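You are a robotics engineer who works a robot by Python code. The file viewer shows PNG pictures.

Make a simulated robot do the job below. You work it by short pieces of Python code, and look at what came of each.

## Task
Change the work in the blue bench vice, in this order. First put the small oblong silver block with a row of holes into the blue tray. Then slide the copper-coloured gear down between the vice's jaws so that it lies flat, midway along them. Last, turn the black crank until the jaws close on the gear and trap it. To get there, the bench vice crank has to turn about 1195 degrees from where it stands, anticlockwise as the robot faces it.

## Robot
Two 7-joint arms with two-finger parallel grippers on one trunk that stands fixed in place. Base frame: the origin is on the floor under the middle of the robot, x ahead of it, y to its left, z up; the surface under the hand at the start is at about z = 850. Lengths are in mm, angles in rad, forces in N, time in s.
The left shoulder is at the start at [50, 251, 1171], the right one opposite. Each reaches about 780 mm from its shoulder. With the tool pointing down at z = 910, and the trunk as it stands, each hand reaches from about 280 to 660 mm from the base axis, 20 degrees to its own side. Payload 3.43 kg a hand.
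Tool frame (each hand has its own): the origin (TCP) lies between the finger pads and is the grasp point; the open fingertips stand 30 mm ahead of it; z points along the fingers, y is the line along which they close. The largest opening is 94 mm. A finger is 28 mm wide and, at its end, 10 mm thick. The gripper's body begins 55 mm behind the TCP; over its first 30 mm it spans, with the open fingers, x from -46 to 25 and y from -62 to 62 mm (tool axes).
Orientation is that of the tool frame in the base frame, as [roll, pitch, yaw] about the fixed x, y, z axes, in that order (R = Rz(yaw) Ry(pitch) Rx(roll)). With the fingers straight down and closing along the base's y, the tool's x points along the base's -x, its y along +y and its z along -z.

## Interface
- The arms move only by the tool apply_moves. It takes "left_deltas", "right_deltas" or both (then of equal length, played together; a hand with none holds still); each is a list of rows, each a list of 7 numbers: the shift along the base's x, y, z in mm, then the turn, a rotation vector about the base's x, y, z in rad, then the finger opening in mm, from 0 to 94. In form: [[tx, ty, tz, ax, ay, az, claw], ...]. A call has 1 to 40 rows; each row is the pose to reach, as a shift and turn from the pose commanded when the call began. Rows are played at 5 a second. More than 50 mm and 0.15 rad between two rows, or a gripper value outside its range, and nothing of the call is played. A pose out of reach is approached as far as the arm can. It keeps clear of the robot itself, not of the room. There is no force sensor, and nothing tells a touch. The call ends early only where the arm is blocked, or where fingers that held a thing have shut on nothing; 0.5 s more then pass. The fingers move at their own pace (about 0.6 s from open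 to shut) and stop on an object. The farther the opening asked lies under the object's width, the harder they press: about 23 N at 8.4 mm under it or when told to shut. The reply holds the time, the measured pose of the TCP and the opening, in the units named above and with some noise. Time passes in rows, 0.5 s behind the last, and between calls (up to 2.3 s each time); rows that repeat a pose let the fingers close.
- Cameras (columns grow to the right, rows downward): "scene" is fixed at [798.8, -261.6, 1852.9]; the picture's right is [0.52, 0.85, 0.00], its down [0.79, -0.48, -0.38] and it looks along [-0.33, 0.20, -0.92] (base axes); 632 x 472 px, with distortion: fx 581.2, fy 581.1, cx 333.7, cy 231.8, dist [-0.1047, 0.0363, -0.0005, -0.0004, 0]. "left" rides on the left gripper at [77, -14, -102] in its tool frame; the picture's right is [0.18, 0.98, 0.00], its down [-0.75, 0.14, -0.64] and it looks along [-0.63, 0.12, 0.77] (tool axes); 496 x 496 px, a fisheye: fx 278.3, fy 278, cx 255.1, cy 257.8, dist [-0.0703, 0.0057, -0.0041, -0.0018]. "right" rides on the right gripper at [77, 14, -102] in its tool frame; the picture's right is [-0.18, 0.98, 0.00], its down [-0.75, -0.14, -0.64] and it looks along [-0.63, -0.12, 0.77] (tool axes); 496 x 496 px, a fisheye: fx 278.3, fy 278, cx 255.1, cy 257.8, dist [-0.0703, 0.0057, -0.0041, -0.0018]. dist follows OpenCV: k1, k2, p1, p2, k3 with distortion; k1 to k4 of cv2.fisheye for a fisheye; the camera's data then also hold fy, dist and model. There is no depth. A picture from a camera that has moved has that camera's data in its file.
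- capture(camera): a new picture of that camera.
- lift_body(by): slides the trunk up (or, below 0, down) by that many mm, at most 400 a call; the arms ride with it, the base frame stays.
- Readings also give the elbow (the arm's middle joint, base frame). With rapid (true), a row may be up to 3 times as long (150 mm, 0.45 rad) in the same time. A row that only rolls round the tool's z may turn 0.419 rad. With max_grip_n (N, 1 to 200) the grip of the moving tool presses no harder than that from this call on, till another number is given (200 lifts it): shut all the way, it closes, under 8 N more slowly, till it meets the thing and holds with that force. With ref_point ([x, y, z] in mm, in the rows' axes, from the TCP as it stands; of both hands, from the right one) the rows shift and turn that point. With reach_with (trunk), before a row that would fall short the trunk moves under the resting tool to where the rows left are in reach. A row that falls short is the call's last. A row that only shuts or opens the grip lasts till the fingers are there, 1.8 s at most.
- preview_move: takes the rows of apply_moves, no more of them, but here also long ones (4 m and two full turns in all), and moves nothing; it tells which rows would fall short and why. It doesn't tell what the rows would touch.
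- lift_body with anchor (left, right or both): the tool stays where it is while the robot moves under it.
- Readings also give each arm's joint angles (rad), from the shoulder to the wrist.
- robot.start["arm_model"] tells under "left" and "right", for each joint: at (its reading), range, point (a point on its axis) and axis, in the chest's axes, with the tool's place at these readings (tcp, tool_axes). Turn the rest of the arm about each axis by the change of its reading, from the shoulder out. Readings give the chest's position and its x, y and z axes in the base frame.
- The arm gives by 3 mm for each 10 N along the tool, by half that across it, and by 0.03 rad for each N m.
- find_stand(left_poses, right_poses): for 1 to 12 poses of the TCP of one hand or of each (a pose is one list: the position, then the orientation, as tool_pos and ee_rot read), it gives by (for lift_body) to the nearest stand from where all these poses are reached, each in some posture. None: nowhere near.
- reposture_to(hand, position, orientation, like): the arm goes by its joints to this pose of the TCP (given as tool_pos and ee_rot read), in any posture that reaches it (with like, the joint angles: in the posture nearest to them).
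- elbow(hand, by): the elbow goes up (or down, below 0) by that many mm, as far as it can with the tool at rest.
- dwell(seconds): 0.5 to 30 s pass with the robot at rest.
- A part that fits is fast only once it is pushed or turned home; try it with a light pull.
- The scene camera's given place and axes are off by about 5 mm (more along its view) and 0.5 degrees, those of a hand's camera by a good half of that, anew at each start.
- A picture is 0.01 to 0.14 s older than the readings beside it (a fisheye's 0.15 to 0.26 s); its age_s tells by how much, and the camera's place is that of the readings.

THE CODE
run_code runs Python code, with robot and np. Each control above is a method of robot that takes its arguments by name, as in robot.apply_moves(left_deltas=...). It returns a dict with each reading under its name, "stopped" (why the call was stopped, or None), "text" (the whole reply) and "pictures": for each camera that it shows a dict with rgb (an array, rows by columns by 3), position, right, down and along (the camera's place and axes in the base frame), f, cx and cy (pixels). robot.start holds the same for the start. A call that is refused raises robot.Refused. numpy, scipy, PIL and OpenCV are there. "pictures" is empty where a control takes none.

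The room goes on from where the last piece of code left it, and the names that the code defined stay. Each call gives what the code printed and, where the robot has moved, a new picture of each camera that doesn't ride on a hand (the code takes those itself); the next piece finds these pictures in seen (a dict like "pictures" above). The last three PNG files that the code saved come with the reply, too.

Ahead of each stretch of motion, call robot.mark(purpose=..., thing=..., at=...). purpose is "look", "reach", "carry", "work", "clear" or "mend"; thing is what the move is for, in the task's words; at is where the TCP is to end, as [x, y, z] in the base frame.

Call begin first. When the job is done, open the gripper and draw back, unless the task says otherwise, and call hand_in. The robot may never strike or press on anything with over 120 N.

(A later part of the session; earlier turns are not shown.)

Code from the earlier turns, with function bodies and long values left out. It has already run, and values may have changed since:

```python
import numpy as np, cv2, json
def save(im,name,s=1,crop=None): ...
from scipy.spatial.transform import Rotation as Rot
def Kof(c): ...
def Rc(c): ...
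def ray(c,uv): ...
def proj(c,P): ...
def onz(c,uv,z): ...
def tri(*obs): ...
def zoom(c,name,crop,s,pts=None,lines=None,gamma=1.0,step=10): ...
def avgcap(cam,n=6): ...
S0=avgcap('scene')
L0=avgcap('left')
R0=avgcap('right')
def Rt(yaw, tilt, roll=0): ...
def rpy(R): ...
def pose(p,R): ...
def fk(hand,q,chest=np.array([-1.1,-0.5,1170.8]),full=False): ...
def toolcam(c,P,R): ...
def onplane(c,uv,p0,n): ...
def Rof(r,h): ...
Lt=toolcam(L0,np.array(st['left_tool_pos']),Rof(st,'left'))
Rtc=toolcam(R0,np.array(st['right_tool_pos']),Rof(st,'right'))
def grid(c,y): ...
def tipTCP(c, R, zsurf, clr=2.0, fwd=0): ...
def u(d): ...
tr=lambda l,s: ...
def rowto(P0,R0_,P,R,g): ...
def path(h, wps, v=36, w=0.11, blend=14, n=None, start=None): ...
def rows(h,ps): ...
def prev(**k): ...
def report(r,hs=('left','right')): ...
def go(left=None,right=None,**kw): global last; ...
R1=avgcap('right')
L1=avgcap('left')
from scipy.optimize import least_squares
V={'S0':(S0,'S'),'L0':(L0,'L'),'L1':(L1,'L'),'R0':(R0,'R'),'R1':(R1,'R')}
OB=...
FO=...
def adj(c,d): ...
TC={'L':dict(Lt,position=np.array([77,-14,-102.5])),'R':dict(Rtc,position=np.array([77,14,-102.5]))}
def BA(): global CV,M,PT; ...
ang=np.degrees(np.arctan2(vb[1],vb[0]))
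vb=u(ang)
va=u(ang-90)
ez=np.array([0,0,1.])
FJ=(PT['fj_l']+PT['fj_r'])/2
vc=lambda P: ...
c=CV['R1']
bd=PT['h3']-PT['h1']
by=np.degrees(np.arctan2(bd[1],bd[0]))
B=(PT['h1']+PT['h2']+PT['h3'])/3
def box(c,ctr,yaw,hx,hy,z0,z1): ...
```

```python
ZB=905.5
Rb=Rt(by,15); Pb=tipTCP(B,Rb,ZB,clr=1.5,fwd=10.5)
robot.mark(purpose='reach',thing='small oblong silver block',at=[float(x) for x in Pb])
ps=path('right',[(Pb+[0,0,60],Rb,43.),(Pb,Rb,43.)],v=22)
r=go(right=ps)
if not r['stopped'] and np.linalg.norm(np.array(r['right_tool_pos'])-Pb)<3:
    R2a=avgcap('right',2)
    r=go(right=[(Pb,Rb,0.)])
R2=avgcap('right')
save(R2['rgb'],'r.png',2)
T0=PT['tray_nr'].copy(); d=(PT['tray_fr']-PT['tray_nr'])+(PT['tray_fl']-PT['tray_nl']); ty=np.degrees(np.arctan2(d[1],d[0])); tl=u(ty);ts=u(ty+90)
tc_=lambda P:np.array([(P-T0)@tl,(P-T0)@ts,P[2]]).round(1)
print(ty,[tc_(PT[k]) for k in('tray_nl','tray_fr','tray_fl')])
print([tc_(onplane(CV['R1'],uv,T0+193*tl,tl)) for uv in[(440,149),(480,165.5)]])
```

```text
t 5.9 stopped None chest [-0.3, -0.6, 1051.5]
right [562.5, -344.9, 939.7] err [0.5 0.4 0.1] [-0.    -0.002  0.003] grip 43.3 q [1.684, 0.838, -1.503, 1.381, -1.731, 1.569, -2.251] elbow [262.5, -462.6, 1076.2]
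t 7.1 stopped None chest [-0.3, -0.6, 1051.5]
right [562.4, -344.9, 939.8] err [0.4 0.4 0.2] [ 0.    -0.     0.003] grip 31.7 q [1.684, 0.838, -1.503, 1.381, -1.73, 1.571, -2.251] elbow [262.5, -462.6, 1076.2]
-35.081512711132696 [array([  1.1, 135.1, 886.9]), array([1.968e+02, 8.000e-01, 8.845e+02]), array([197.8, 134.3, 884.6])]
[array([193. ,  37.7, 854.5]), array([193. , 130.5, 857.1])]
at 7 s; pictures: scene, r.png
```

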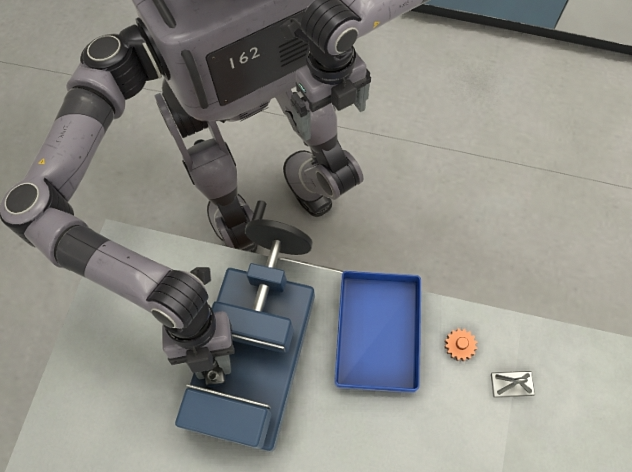

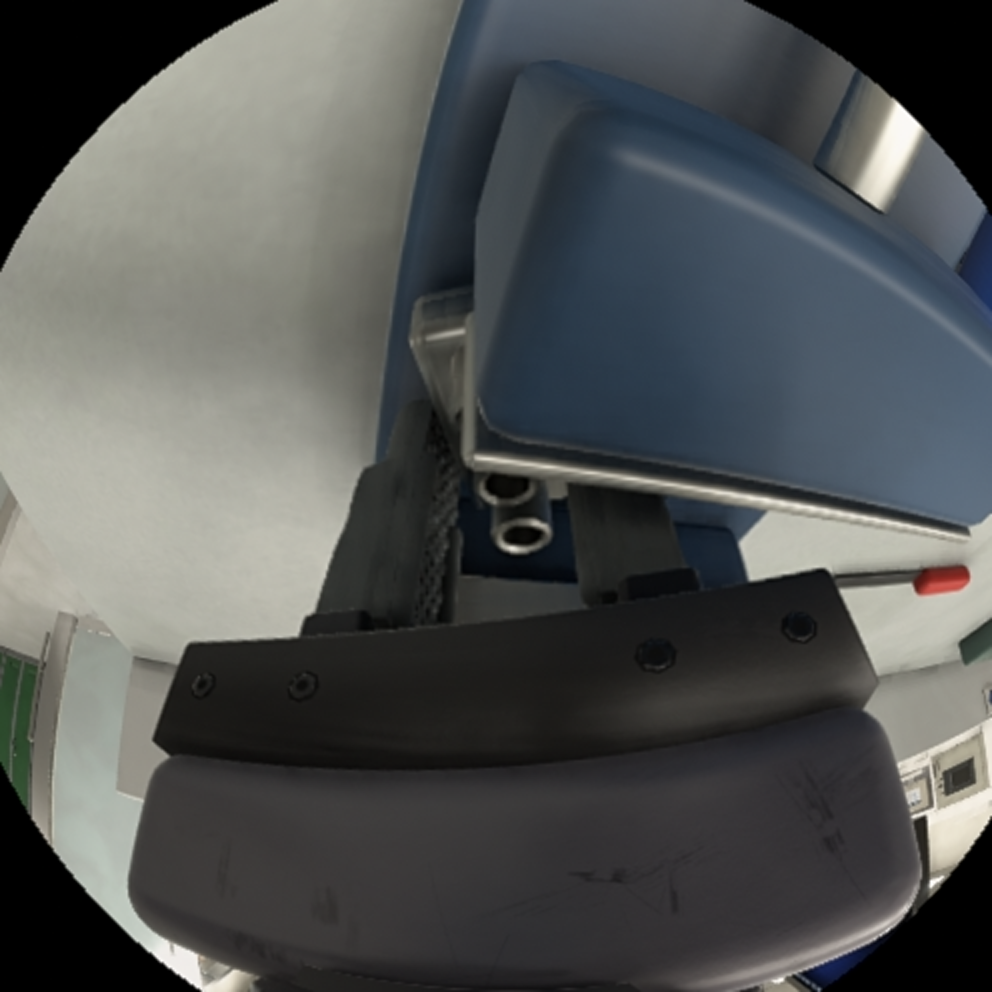

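```python
T0[2]=0
tr=lambda l,s:T0+l*tl+s*ts
Rp=Rt(-6,15); ZT=858.5
Pp=tipTCP(tr(121,45),Rp,ZT,clr=1.5,fwd=10.5)
wps=[(Pb+[2,-1,92],Rb,0.),(np.array([622,-165,1022.]),Rt(-9,15),0.),(Pp+[-4,-3,62],Rp,0.),(Pp+[0,0,18],Rp,0.)]
ps=path('right',wps,v=30)
for p_ in ps: print(p_[0].round(),vc(p_[0]),np.linalg.norm(p_[0]-190*p_[1][:,2]-[50,-251.5,1051]).round())
prev(right=ps+[(Pp,Rp,0.)])
```

```text
[ 562. -345.  949.] [-44.4 -46.8 949.2] 479.0
[ 563. -346.  972.] [-43.9 -46.7 972.5] 484.0
[ 563. -346. 1002.] [ -43.3  -46.4 1002.5] 493.0
[ 566. -340. 1026.] [ -45.5  -40.8 1026.2] 501.0
[ 573. -317. 1030.] [ -56.8  -18.4 1030. ] 506.0
[ 583. -288. 1029.] [ -70.6    8.3 1028.5] 512.0
[ 592. -259. 1027.] [ -84.3   35.  1027. ] 519.0
[ 601. -231. 1025.] [ -98.1   61.8 1025.5] 528.0
[ 610. -202. 1024.] [-111.8   88.5 1024. ] 539.0
[ 619. -174. 1021.] [-125.   114.7 1020.8] 550.0
[ 629. -153. 1006.] [-133.4  136.4 1005.5] 558.0
[ 638. -135.  983.] [-139.1  155.3  983. ] 565.0
[ 647. -120.  960.] [-144.2  172.8  959.5] 572.0
[ 651. -113.  934.] [-145.6  180.9  934. ] 575.0
[ 653. -111.  917.] [-145.4  183.   917. ] 575.0
[ 654. -111.  911.] [-145.3  183.7  910.6] 575.0
every row is in reach
at 7 s; pictures: scene
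```

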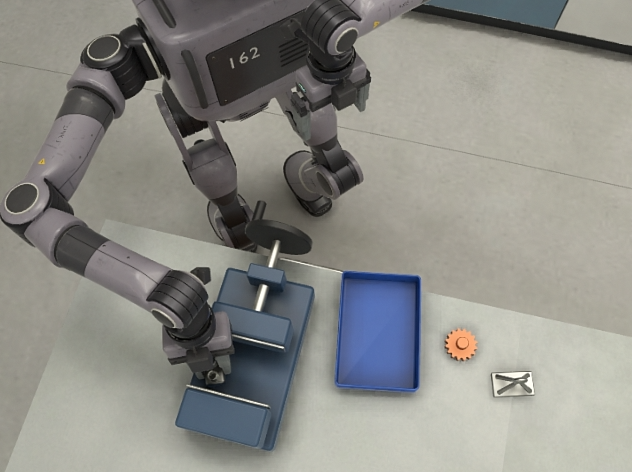

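```python
robot.mark(purpose='carry',thing='small oblong silver block',at=[float(x) for x in Pp])
r=go(right=ps)
R3=avgcap('right');S3=avgcap('scene',3)
save(R3['rgb'],'r.png',2)
zoom(S3,'s.png',(240,210,440,410),5,gamma=.75)
```

```text
t 10.7 stopped None chest [-0.1, -0.6, 1051.0]
right [653.4, -112.1, 910.4] err [-0.3 -1.2 -0.2] [ 0.002 -0.     0.001] grip 31.7 q [1.644, 0.01, -1.541, 0.543, -1.716, 1.438, -2.498] elbow [347.7, -232.7, 1073.5]
at 11 s; pictures: scene, r.png, s.png
```

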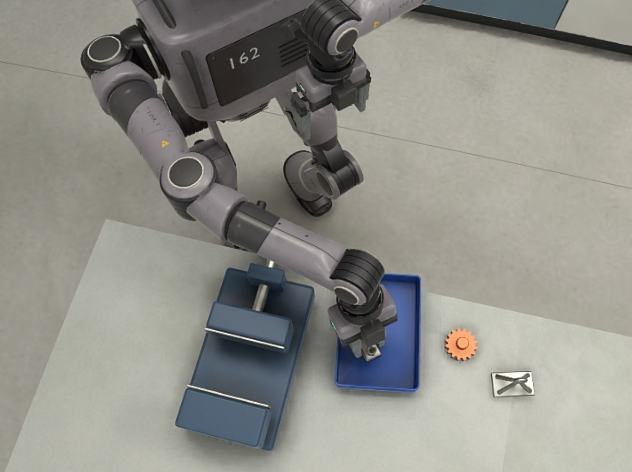

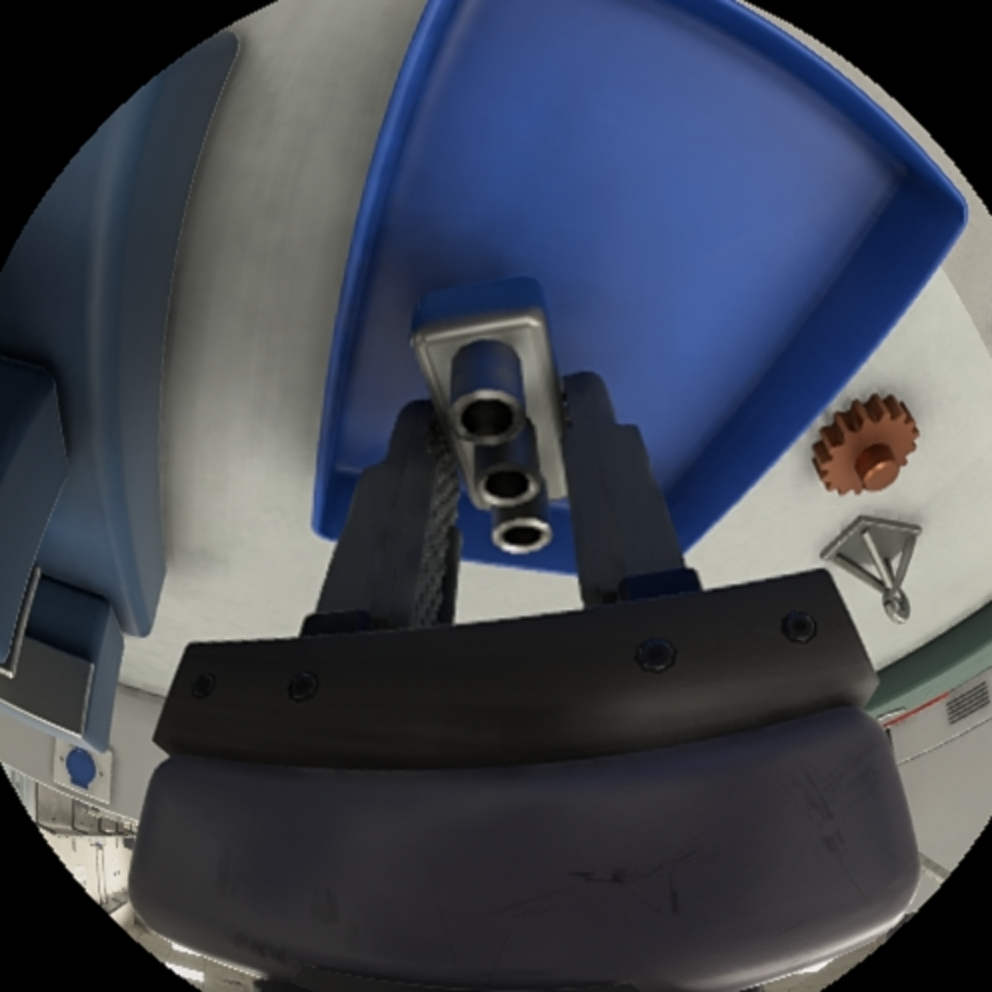

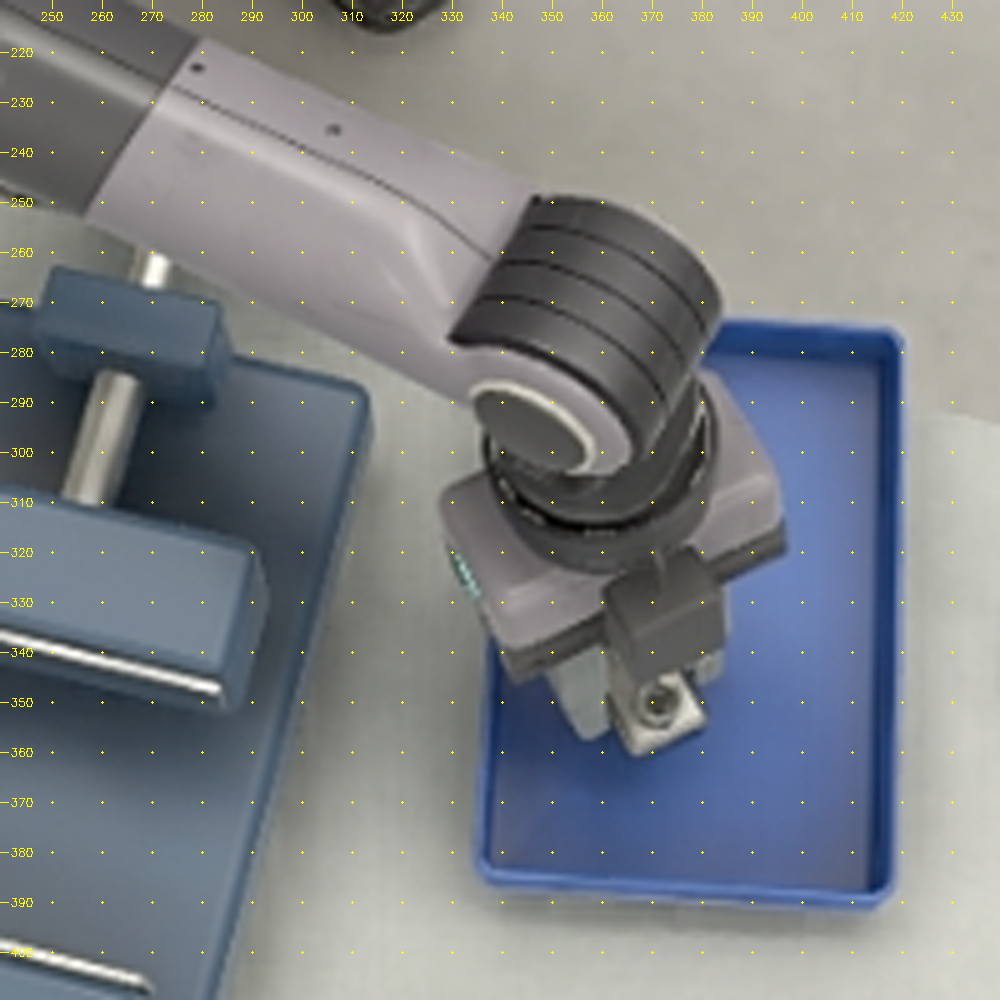

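```python
zoom(R3,'r.png',(395,185,475,260),14,gamma=.7,step=5)
zoom(R3,'r2.png',(400,50,496,150),10,gamma=.7)
zoom(R3,'r3.png',(0,200,200,385),6,gamma=.6)
```

```text
at 11 s; pictures: r.png, r2.png, r3.png
```

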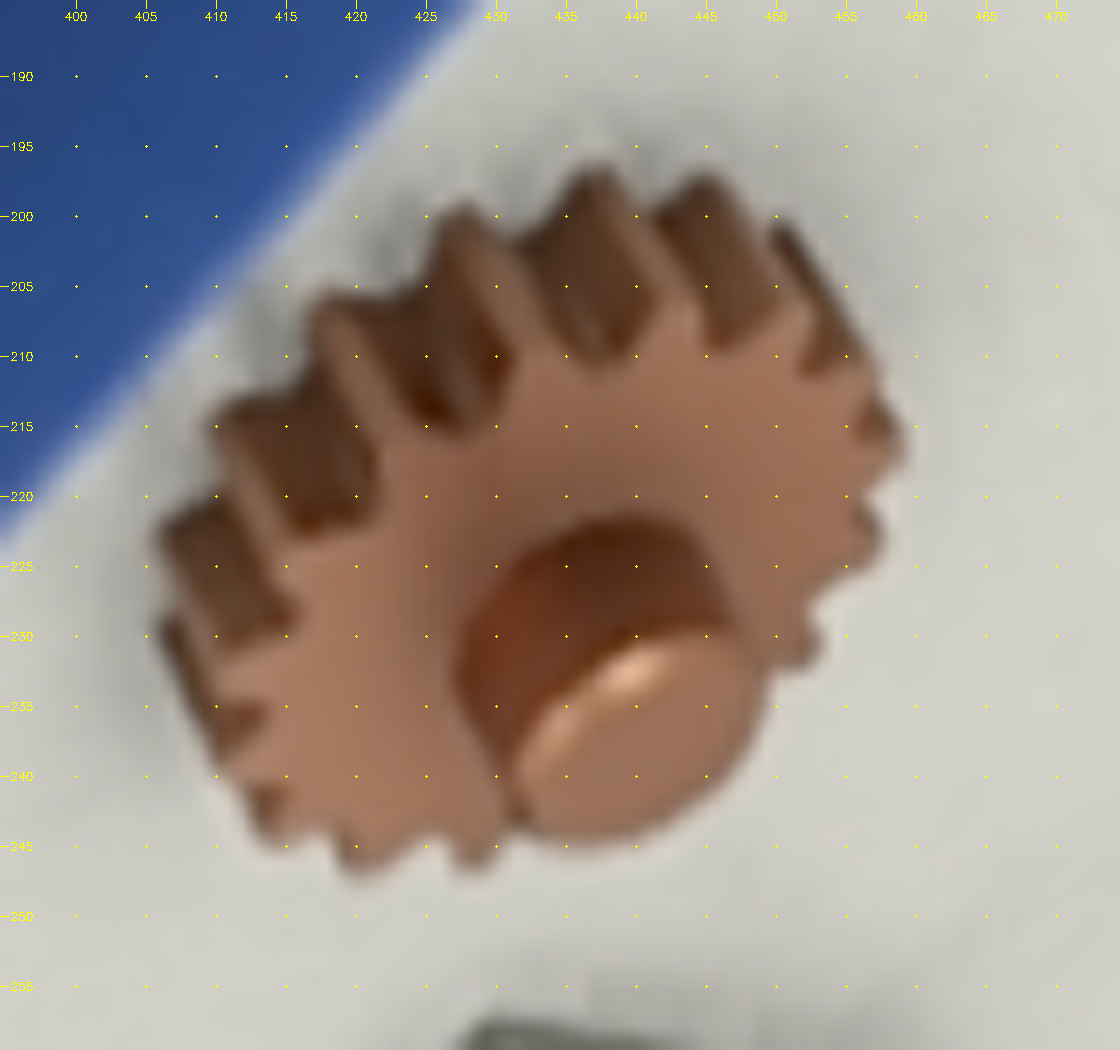

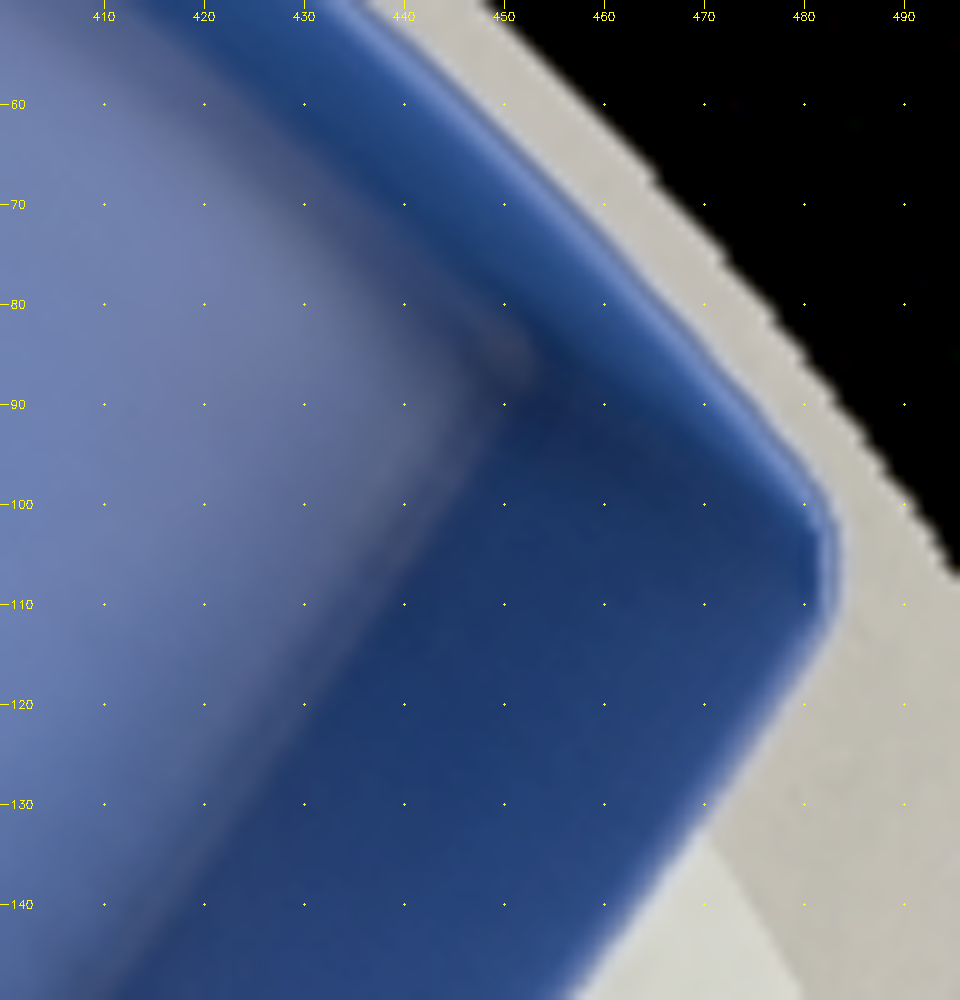

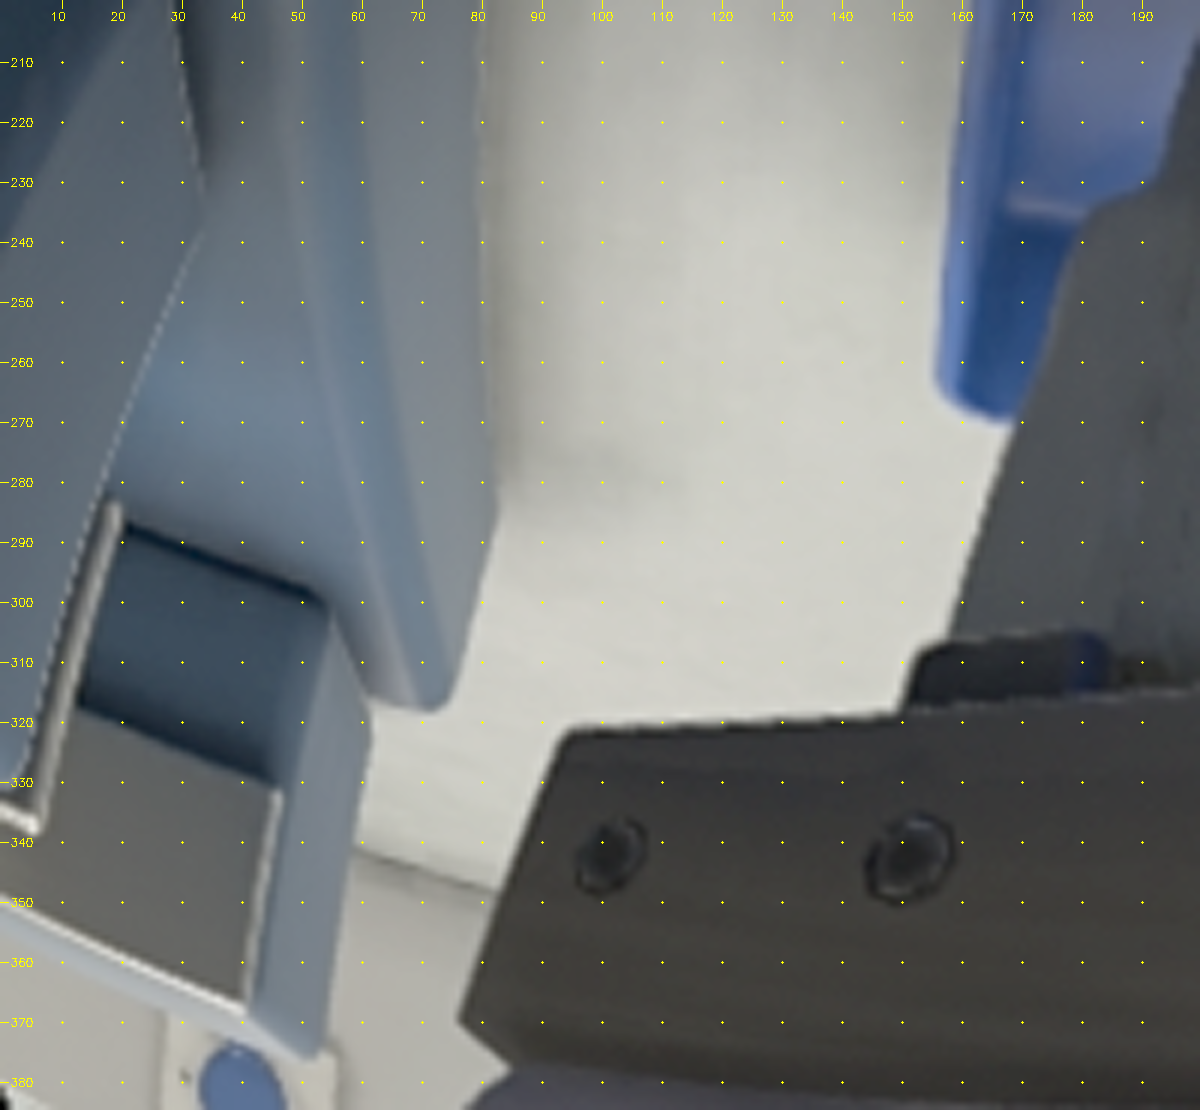

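```python
V['R3']=(R3,'R'); V['R2']=(R2,'R')
OB['mj_l']['R3']=(6,338); OB['fj_l']['R3']=(40.5,367.3)
OB['mj_r']['R2']=(234,232); OB['mj_l']['R2']=(484,268.5)
OB['tray_nl']['R3']=(485,106); OB['tray_fr']['R3']=(156.5,266)
OB['ghub']=dict(S0=(462.6,342.3),R3=(440.3,237.5))
OB['gtop']=dict(S0=(461.1,343.6),R3=(434.3,226.6))
OB['tray_nl_in']=dict(S0=(415.3,282.3),R3=(454,84))
BA()
c=CV['R3']
print([tc_(onplane(c,uv,T0+132*ts,ts)) for uv in[(412,150),(440,109)]],tc_(onplane(c,(175,236),T0+194*tl,tl)))
print('bed',[vc(onplane(c,uv,FJ+off*va,va)) for uv in[(21,286.5),(50,297.5)] for off in (0,2)])
def circ(c,ctr,r,n=(0,0,1),N=40):
    n=np.array(n,float);e1=np.cross(n,[0.3,0.2,0.9]);e1/=np.linalg.norm(e1);e2=np.cross(n,e1)
    return proj(c,[np.array(ctr)+r*(np.cos(a)*e1+np.sin(a)*e2) for a in np.linspace(0,2*np.pi,N)])
g=PT['gtop']
zoom(R3,'r.png',(395,185,475,260),12,gamma=.7,step=5,lines=[circ(c,g,28),circ(c,g-12*ez,28),circ(c,g,10.5),circ(c,g+12*ez,10.5)])
zoom(L0,'l.png',(205,265,260,305),16,step=5,lines=[circ(CV['L0'],g,28),circ(CV['L0'],g-12*ez,28)])
zoom(S0,'s.png',(435,318,490,372),12,gamma=1.3,step=5,lines=[circ(CV['S0'],g,28),circ(CV['S0'],g+12*ez,10.5)])
```

```text
rms 0.65 max 2.3 finger [-0.4  1.8  0.3]
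S [-0.2  0.  -0.2] [ 0.07 -0.04  0.02]
L [-3.1  1.9 -0.5] [0.08 0.25 0.14]
R [ 1.3 -1.8  1.7] [-0.1  -0.16 -0.24]
mj_r [ 518.1 -326.8  969.7]
mj_l [ 609.6 -235.   967.7]
fj_r [ 582.8 -389.3  969.9]
fj_l [ 673.6 -299.1  967.6]
h1 [ 539.9 -337.2  937.6]
h2 [ 560.5 -344.8  937.3]
h3 [ 581.2 -352.8  937.1]
hend [ 355.2 -139.6  926.3]
hroot [ 389.9 -175.1  925.8]
hub [ 420.2 -137.2  927.2]
nut_nr [ 453.9 -212.1  948.4]
nut_fr [ 468.4 -227.6  950.2]
tray_nl [606.7  32.2 884.2]
tray_nr [527.4 -78.  884.3]
tray_fr [ 689.  -190.7  881.3]
tray_fl [767.  -81.8 882.4]
ghub [740.4  31.5 871.2]
gtop [740.3  31.  859. ]
tray_nl_in [606.   27.1 858.5]
[array([ 63.2, 132. , 860.5]), array([ 27.2, 132. , 859.9])] [194.   11.1 854.1]
bed [array([  0. ,  25.6, 902.6]), array([  2. ,  24.7, 901.8]), array([  0. ,  61. , 902.9]), array([  2. ,  60.4, 902.1])]
at 11 s; pictures: r.png, l.png, s.png
```

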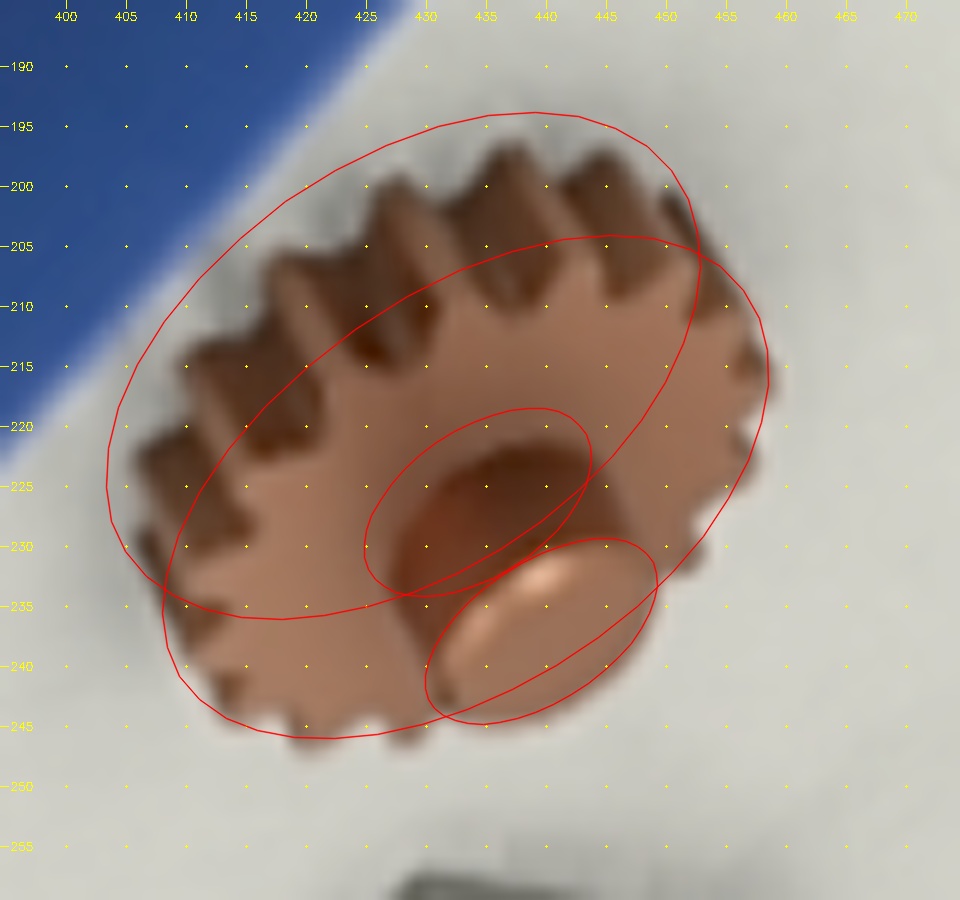

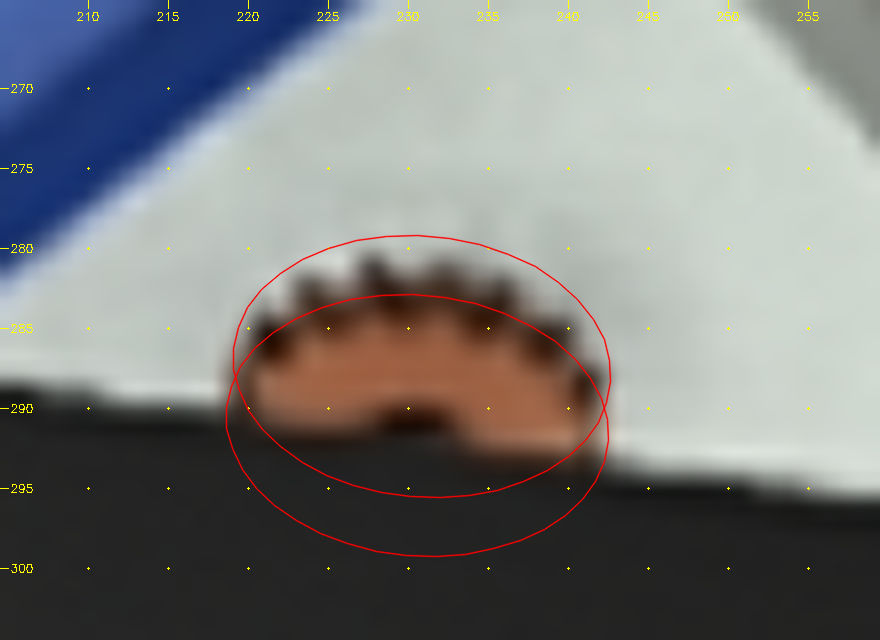

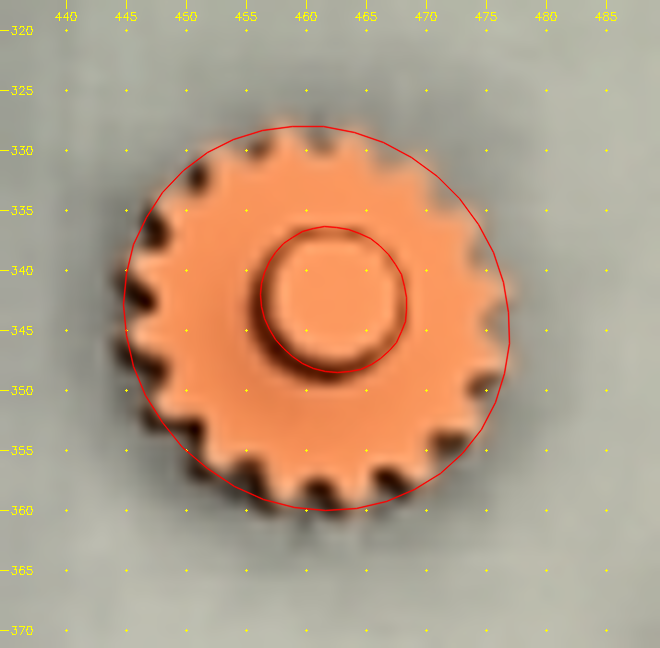

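```python
Pp2=np.r_[Pp[:2],889.5]
ps=path('right',[(Pp2,Rp,0.)],v=10)
r=go(right=ps)
R4=avgcap('right');S4=avgcap('scene',3)
save(R4['rgb'],'r.png',2)
a=np.concatenate([R3['rgb'][120:300,180:320],R4['rgb'][120:300,180:320]],1)
save(a,'r2.png',4)
```

```text
t 11.9 stopped None chest [-0.5, -0.5, 1051.2]
right [653.3, -110.0, 894.6] err [-0.4  0.9  5.1] [ 0.002 -0.002  0.001] grip 31.7 q [1.614, 0.016, -1.55, 0.553, -1.724, 1.408, -2.489] elbow [346.2, -236.0, 1062.5]
at 12 s; pictures: scene, r.png, r2.png
```

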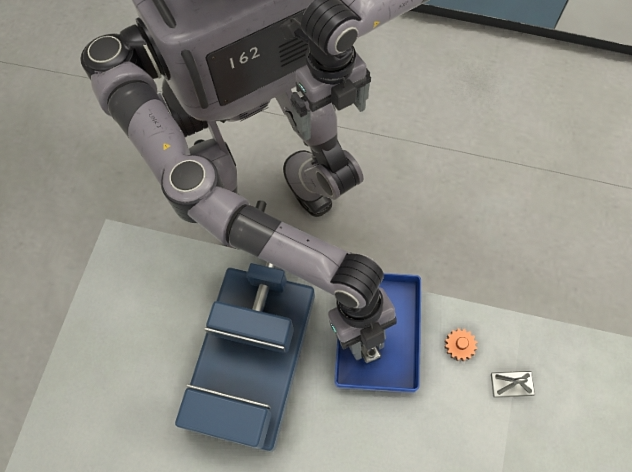

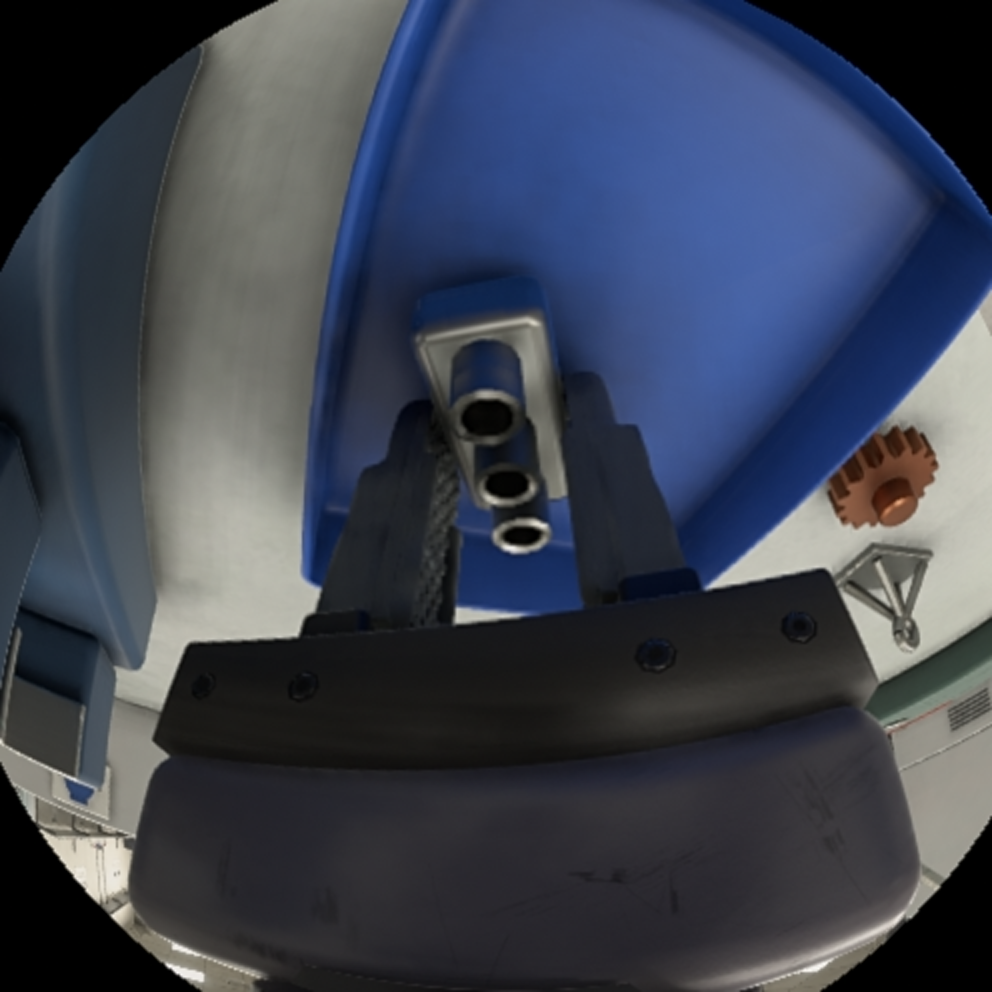

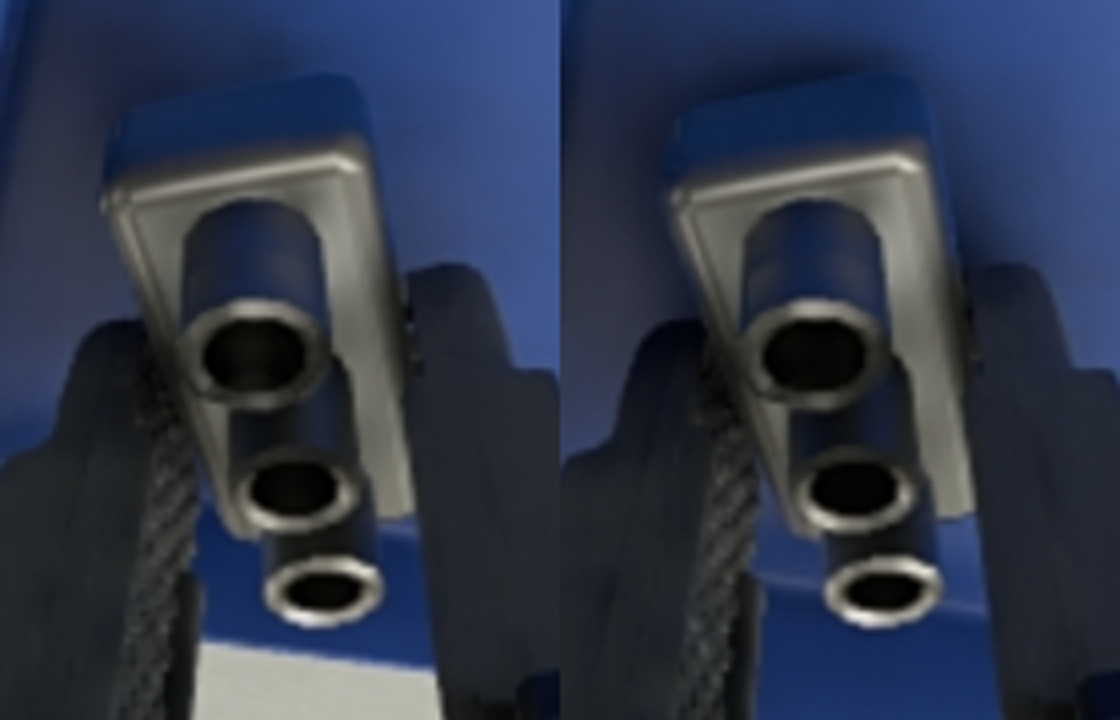

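```python
def teeth(c,ctr,r=26,show=True):
    a=np.radians(np.arange(0,360,1.)); P=np.array(ctr)+r*np.c_[np.cos(a),np.sin(a),0*a]; uv=proj(c,P).astype(np.float32)
    im=c['rgb'].astype(np.float32); f=im[...,0]-im[...,2]
    v=cv2.remap(f,uv[None,:,0],uv[None,:,1],cv2.INTER_LINEAR)[0]
    F=np.fft.rfft(v-v.mean()); k=8+np.argmax(np.abs(F[8:30])); ph=(-np.degrees(np.angle(F[k]))/k)%(360/k)
    return k,ph
print(teeth(CV['S0'],onz(CV['S0'],(461.1,343.6),862)))
k,ph=teeth(CV['S0'],onz(CV['S0'],(461.1,343.6),862))
cands=[ph+180/k+i*360/k-90 for i in range(k)]
gy=min(cands,key=lambda y:abs(y+30)); print('gear yaw',gy)
G=onz(CV['S0'],(461.1,343.6),862); print(G)
Rg=Rt(gy,50); Pg=tipTCP(G,Rg,851,clr=1.5,fwd=10)
Pg_pre=Pg+40*ez-25*u(gy)
print(Pg,np.linalg.norm(Pg-190*Rg[:,2]-[50,250.5,1051]),np.linalg.norm(Pg+45*ez-190*Rg[:,2]-[50,250.5,1051]))
camp=Pg+Rg@[77,-14,-102]; print('cam',camp,tc_(camp))
prev(left=path('left',[(Pg_pre,Rg,74.),(Pg,Rg,74.),(Pg+45*ez,Rg,74.)]))
```

```text
(np.int64(16), np.float64(20.386756658554077))
gear yaw -35.86324334144592
[740.27409212  30.68474547 862.        ]
[729.75379055  38.289893   882.50825049] 577.8244570226641 575.9631184404606
cam [618.11729474 101.71710082 889.08716456] [-27.9 199.9 889.1]
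every row is in reach
at 12 s; pictures: scene
```

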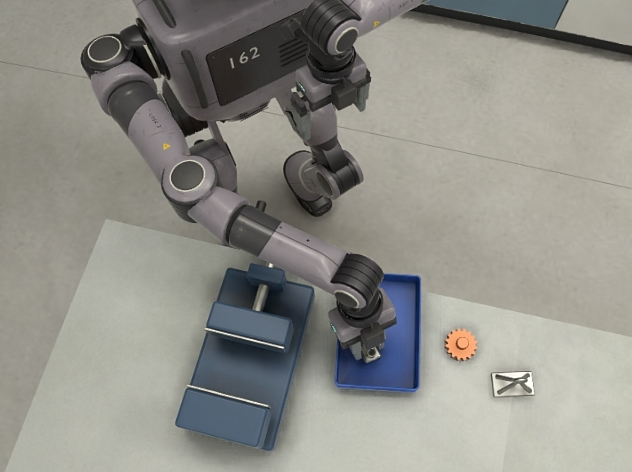

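```python
Rg=Rt(gy,51); Pg=tipTCP(G,Rg,851,clr=1.5,fwd=10)
Pg_pre=Pg+32*ez-18*u(gy)
Rw=Rt(-35.9,15); Pw=np.array([588,-185,1028.])
robot.mark(purpose='clear',thing='small oblong silver block',at=[float(x) for x in Pw])
Pp3=np.r_[Pp[:2],894.]
r=go(right=[(Pp3,Rp,44.)]*3)
print('right width after opening',r['right_grip_width'])
if r['right_grip_width']>40:
    pl=path('left',[(np.array([560,75,1015.]),Rt(gy*.6,31),84.),(Pg_pre,Rg,74.)],v=36,blend=40)
    pr=path('right',[(Pp3+[-5,0,50],Rp,44.),(np.array([630,-128,1005.]),Rt(-16,15),56.),(Pw,Rw,72.)],n=len(pl))
    robot.mark(purpose='reach',thing='copper-coloured gear',at=[float(x) for x in Pg])
    r=go(left=pl,right=pr)
L5=avgcap('left');R5=avgcap('right');S5=avgcap('scene')
save(L5['rgb'],'l.png',2);save(R5['rgb'],'r.png',2)
zoom(S5,'s.png',(325,220,545,410),5,gamma=.8)
```

```text
t 12.5 stopped None chest [-0.3, -0.6, 1051.0]
right [654.0, -111.7, 894.4] err [ 0.3 -0.8  0.4] [ 0.002 -0.002  0.001] grip 43.6 q [1.616, 0.024, -1.552, 0.567, -1.724, 1.41, -2.484] elbow [348.6, -236.9, 1064.6]
right width after opening 43.6
t 15.8 stopped None chest [-0.3, 0.0, 1051.3]
left [716.4, 48.9, 914.8] err [ 1.5 -0.1  0.5] [0.005 0.003 0.003] grip 75.0 q [1.541, 0.164, -1.574, 0.757, 1.595, -0.66, -0.051] elbow [348.2, 281.0, 1044.9]
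right [587.0, -183.1, 1028.8] err [-1.   1.9  0.8] [ 0.005 -0.006  0.007] grip 71.4 q [1.857, 0.323, -1.518, 1.023, -1.67, 1.761, -1.85] elbow [326.3, -326.2, 1133.7]
at 16 s; pictures: scene, l.png, r.png, s.png
```

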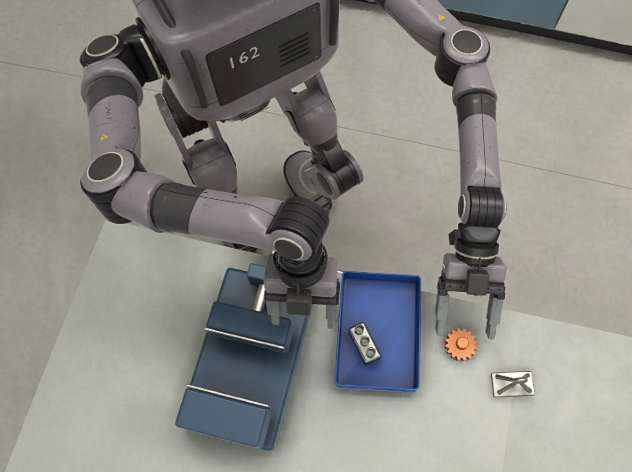

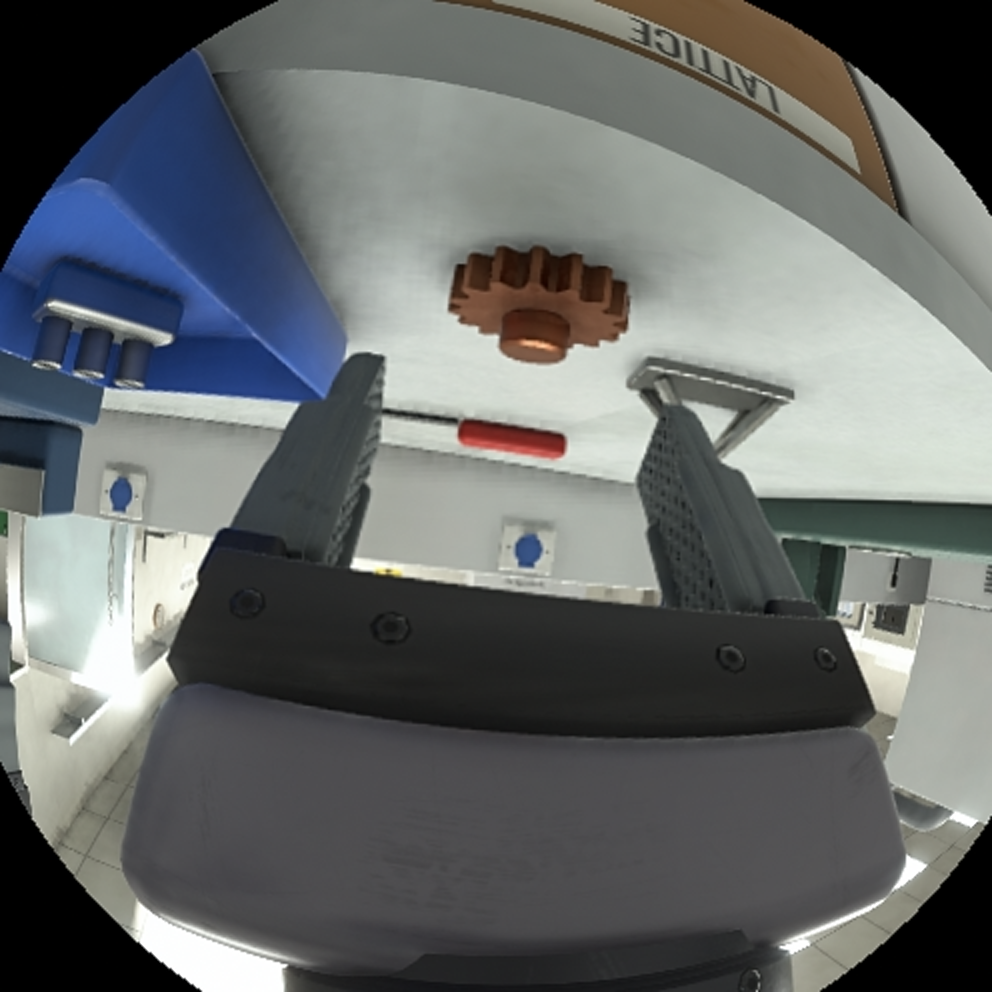

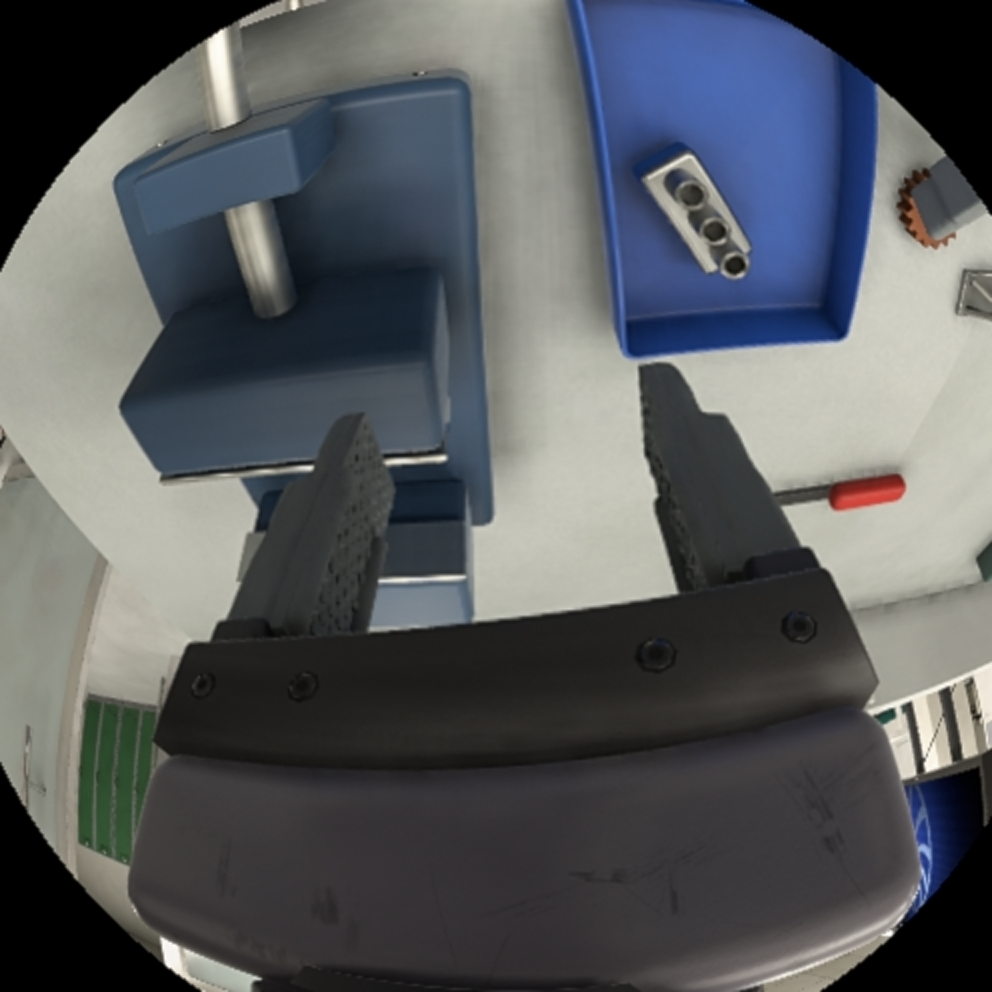

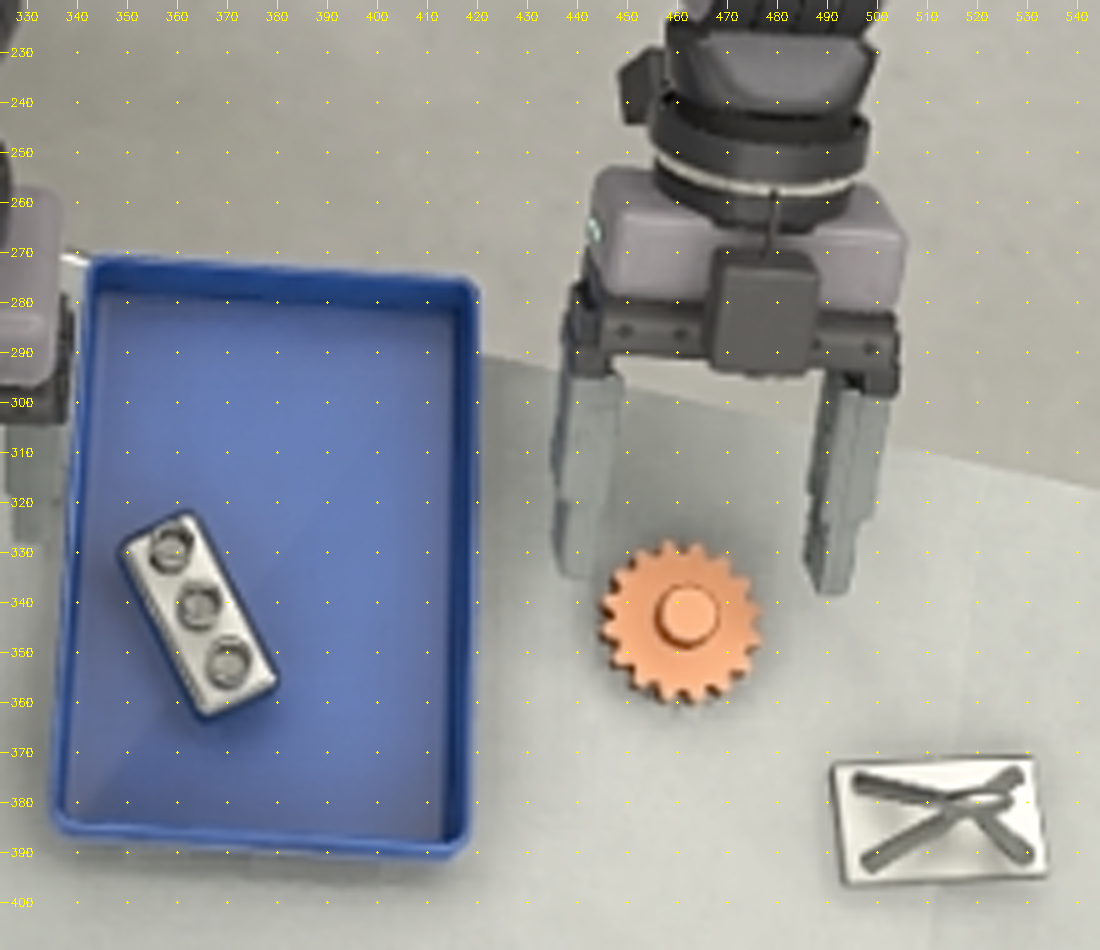

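```python
zoom(L5,'l.png',(165,105,355,250),7,gamma=.7)
zoom(L5,'l2.png',(0,15,180,270),5,gamma=.7)
zoom(R5,'r.png',(215,55,496,300),5,gamma=.7)
```

```text
at 16 s; pictures: l.png, l2.png, r.png
```

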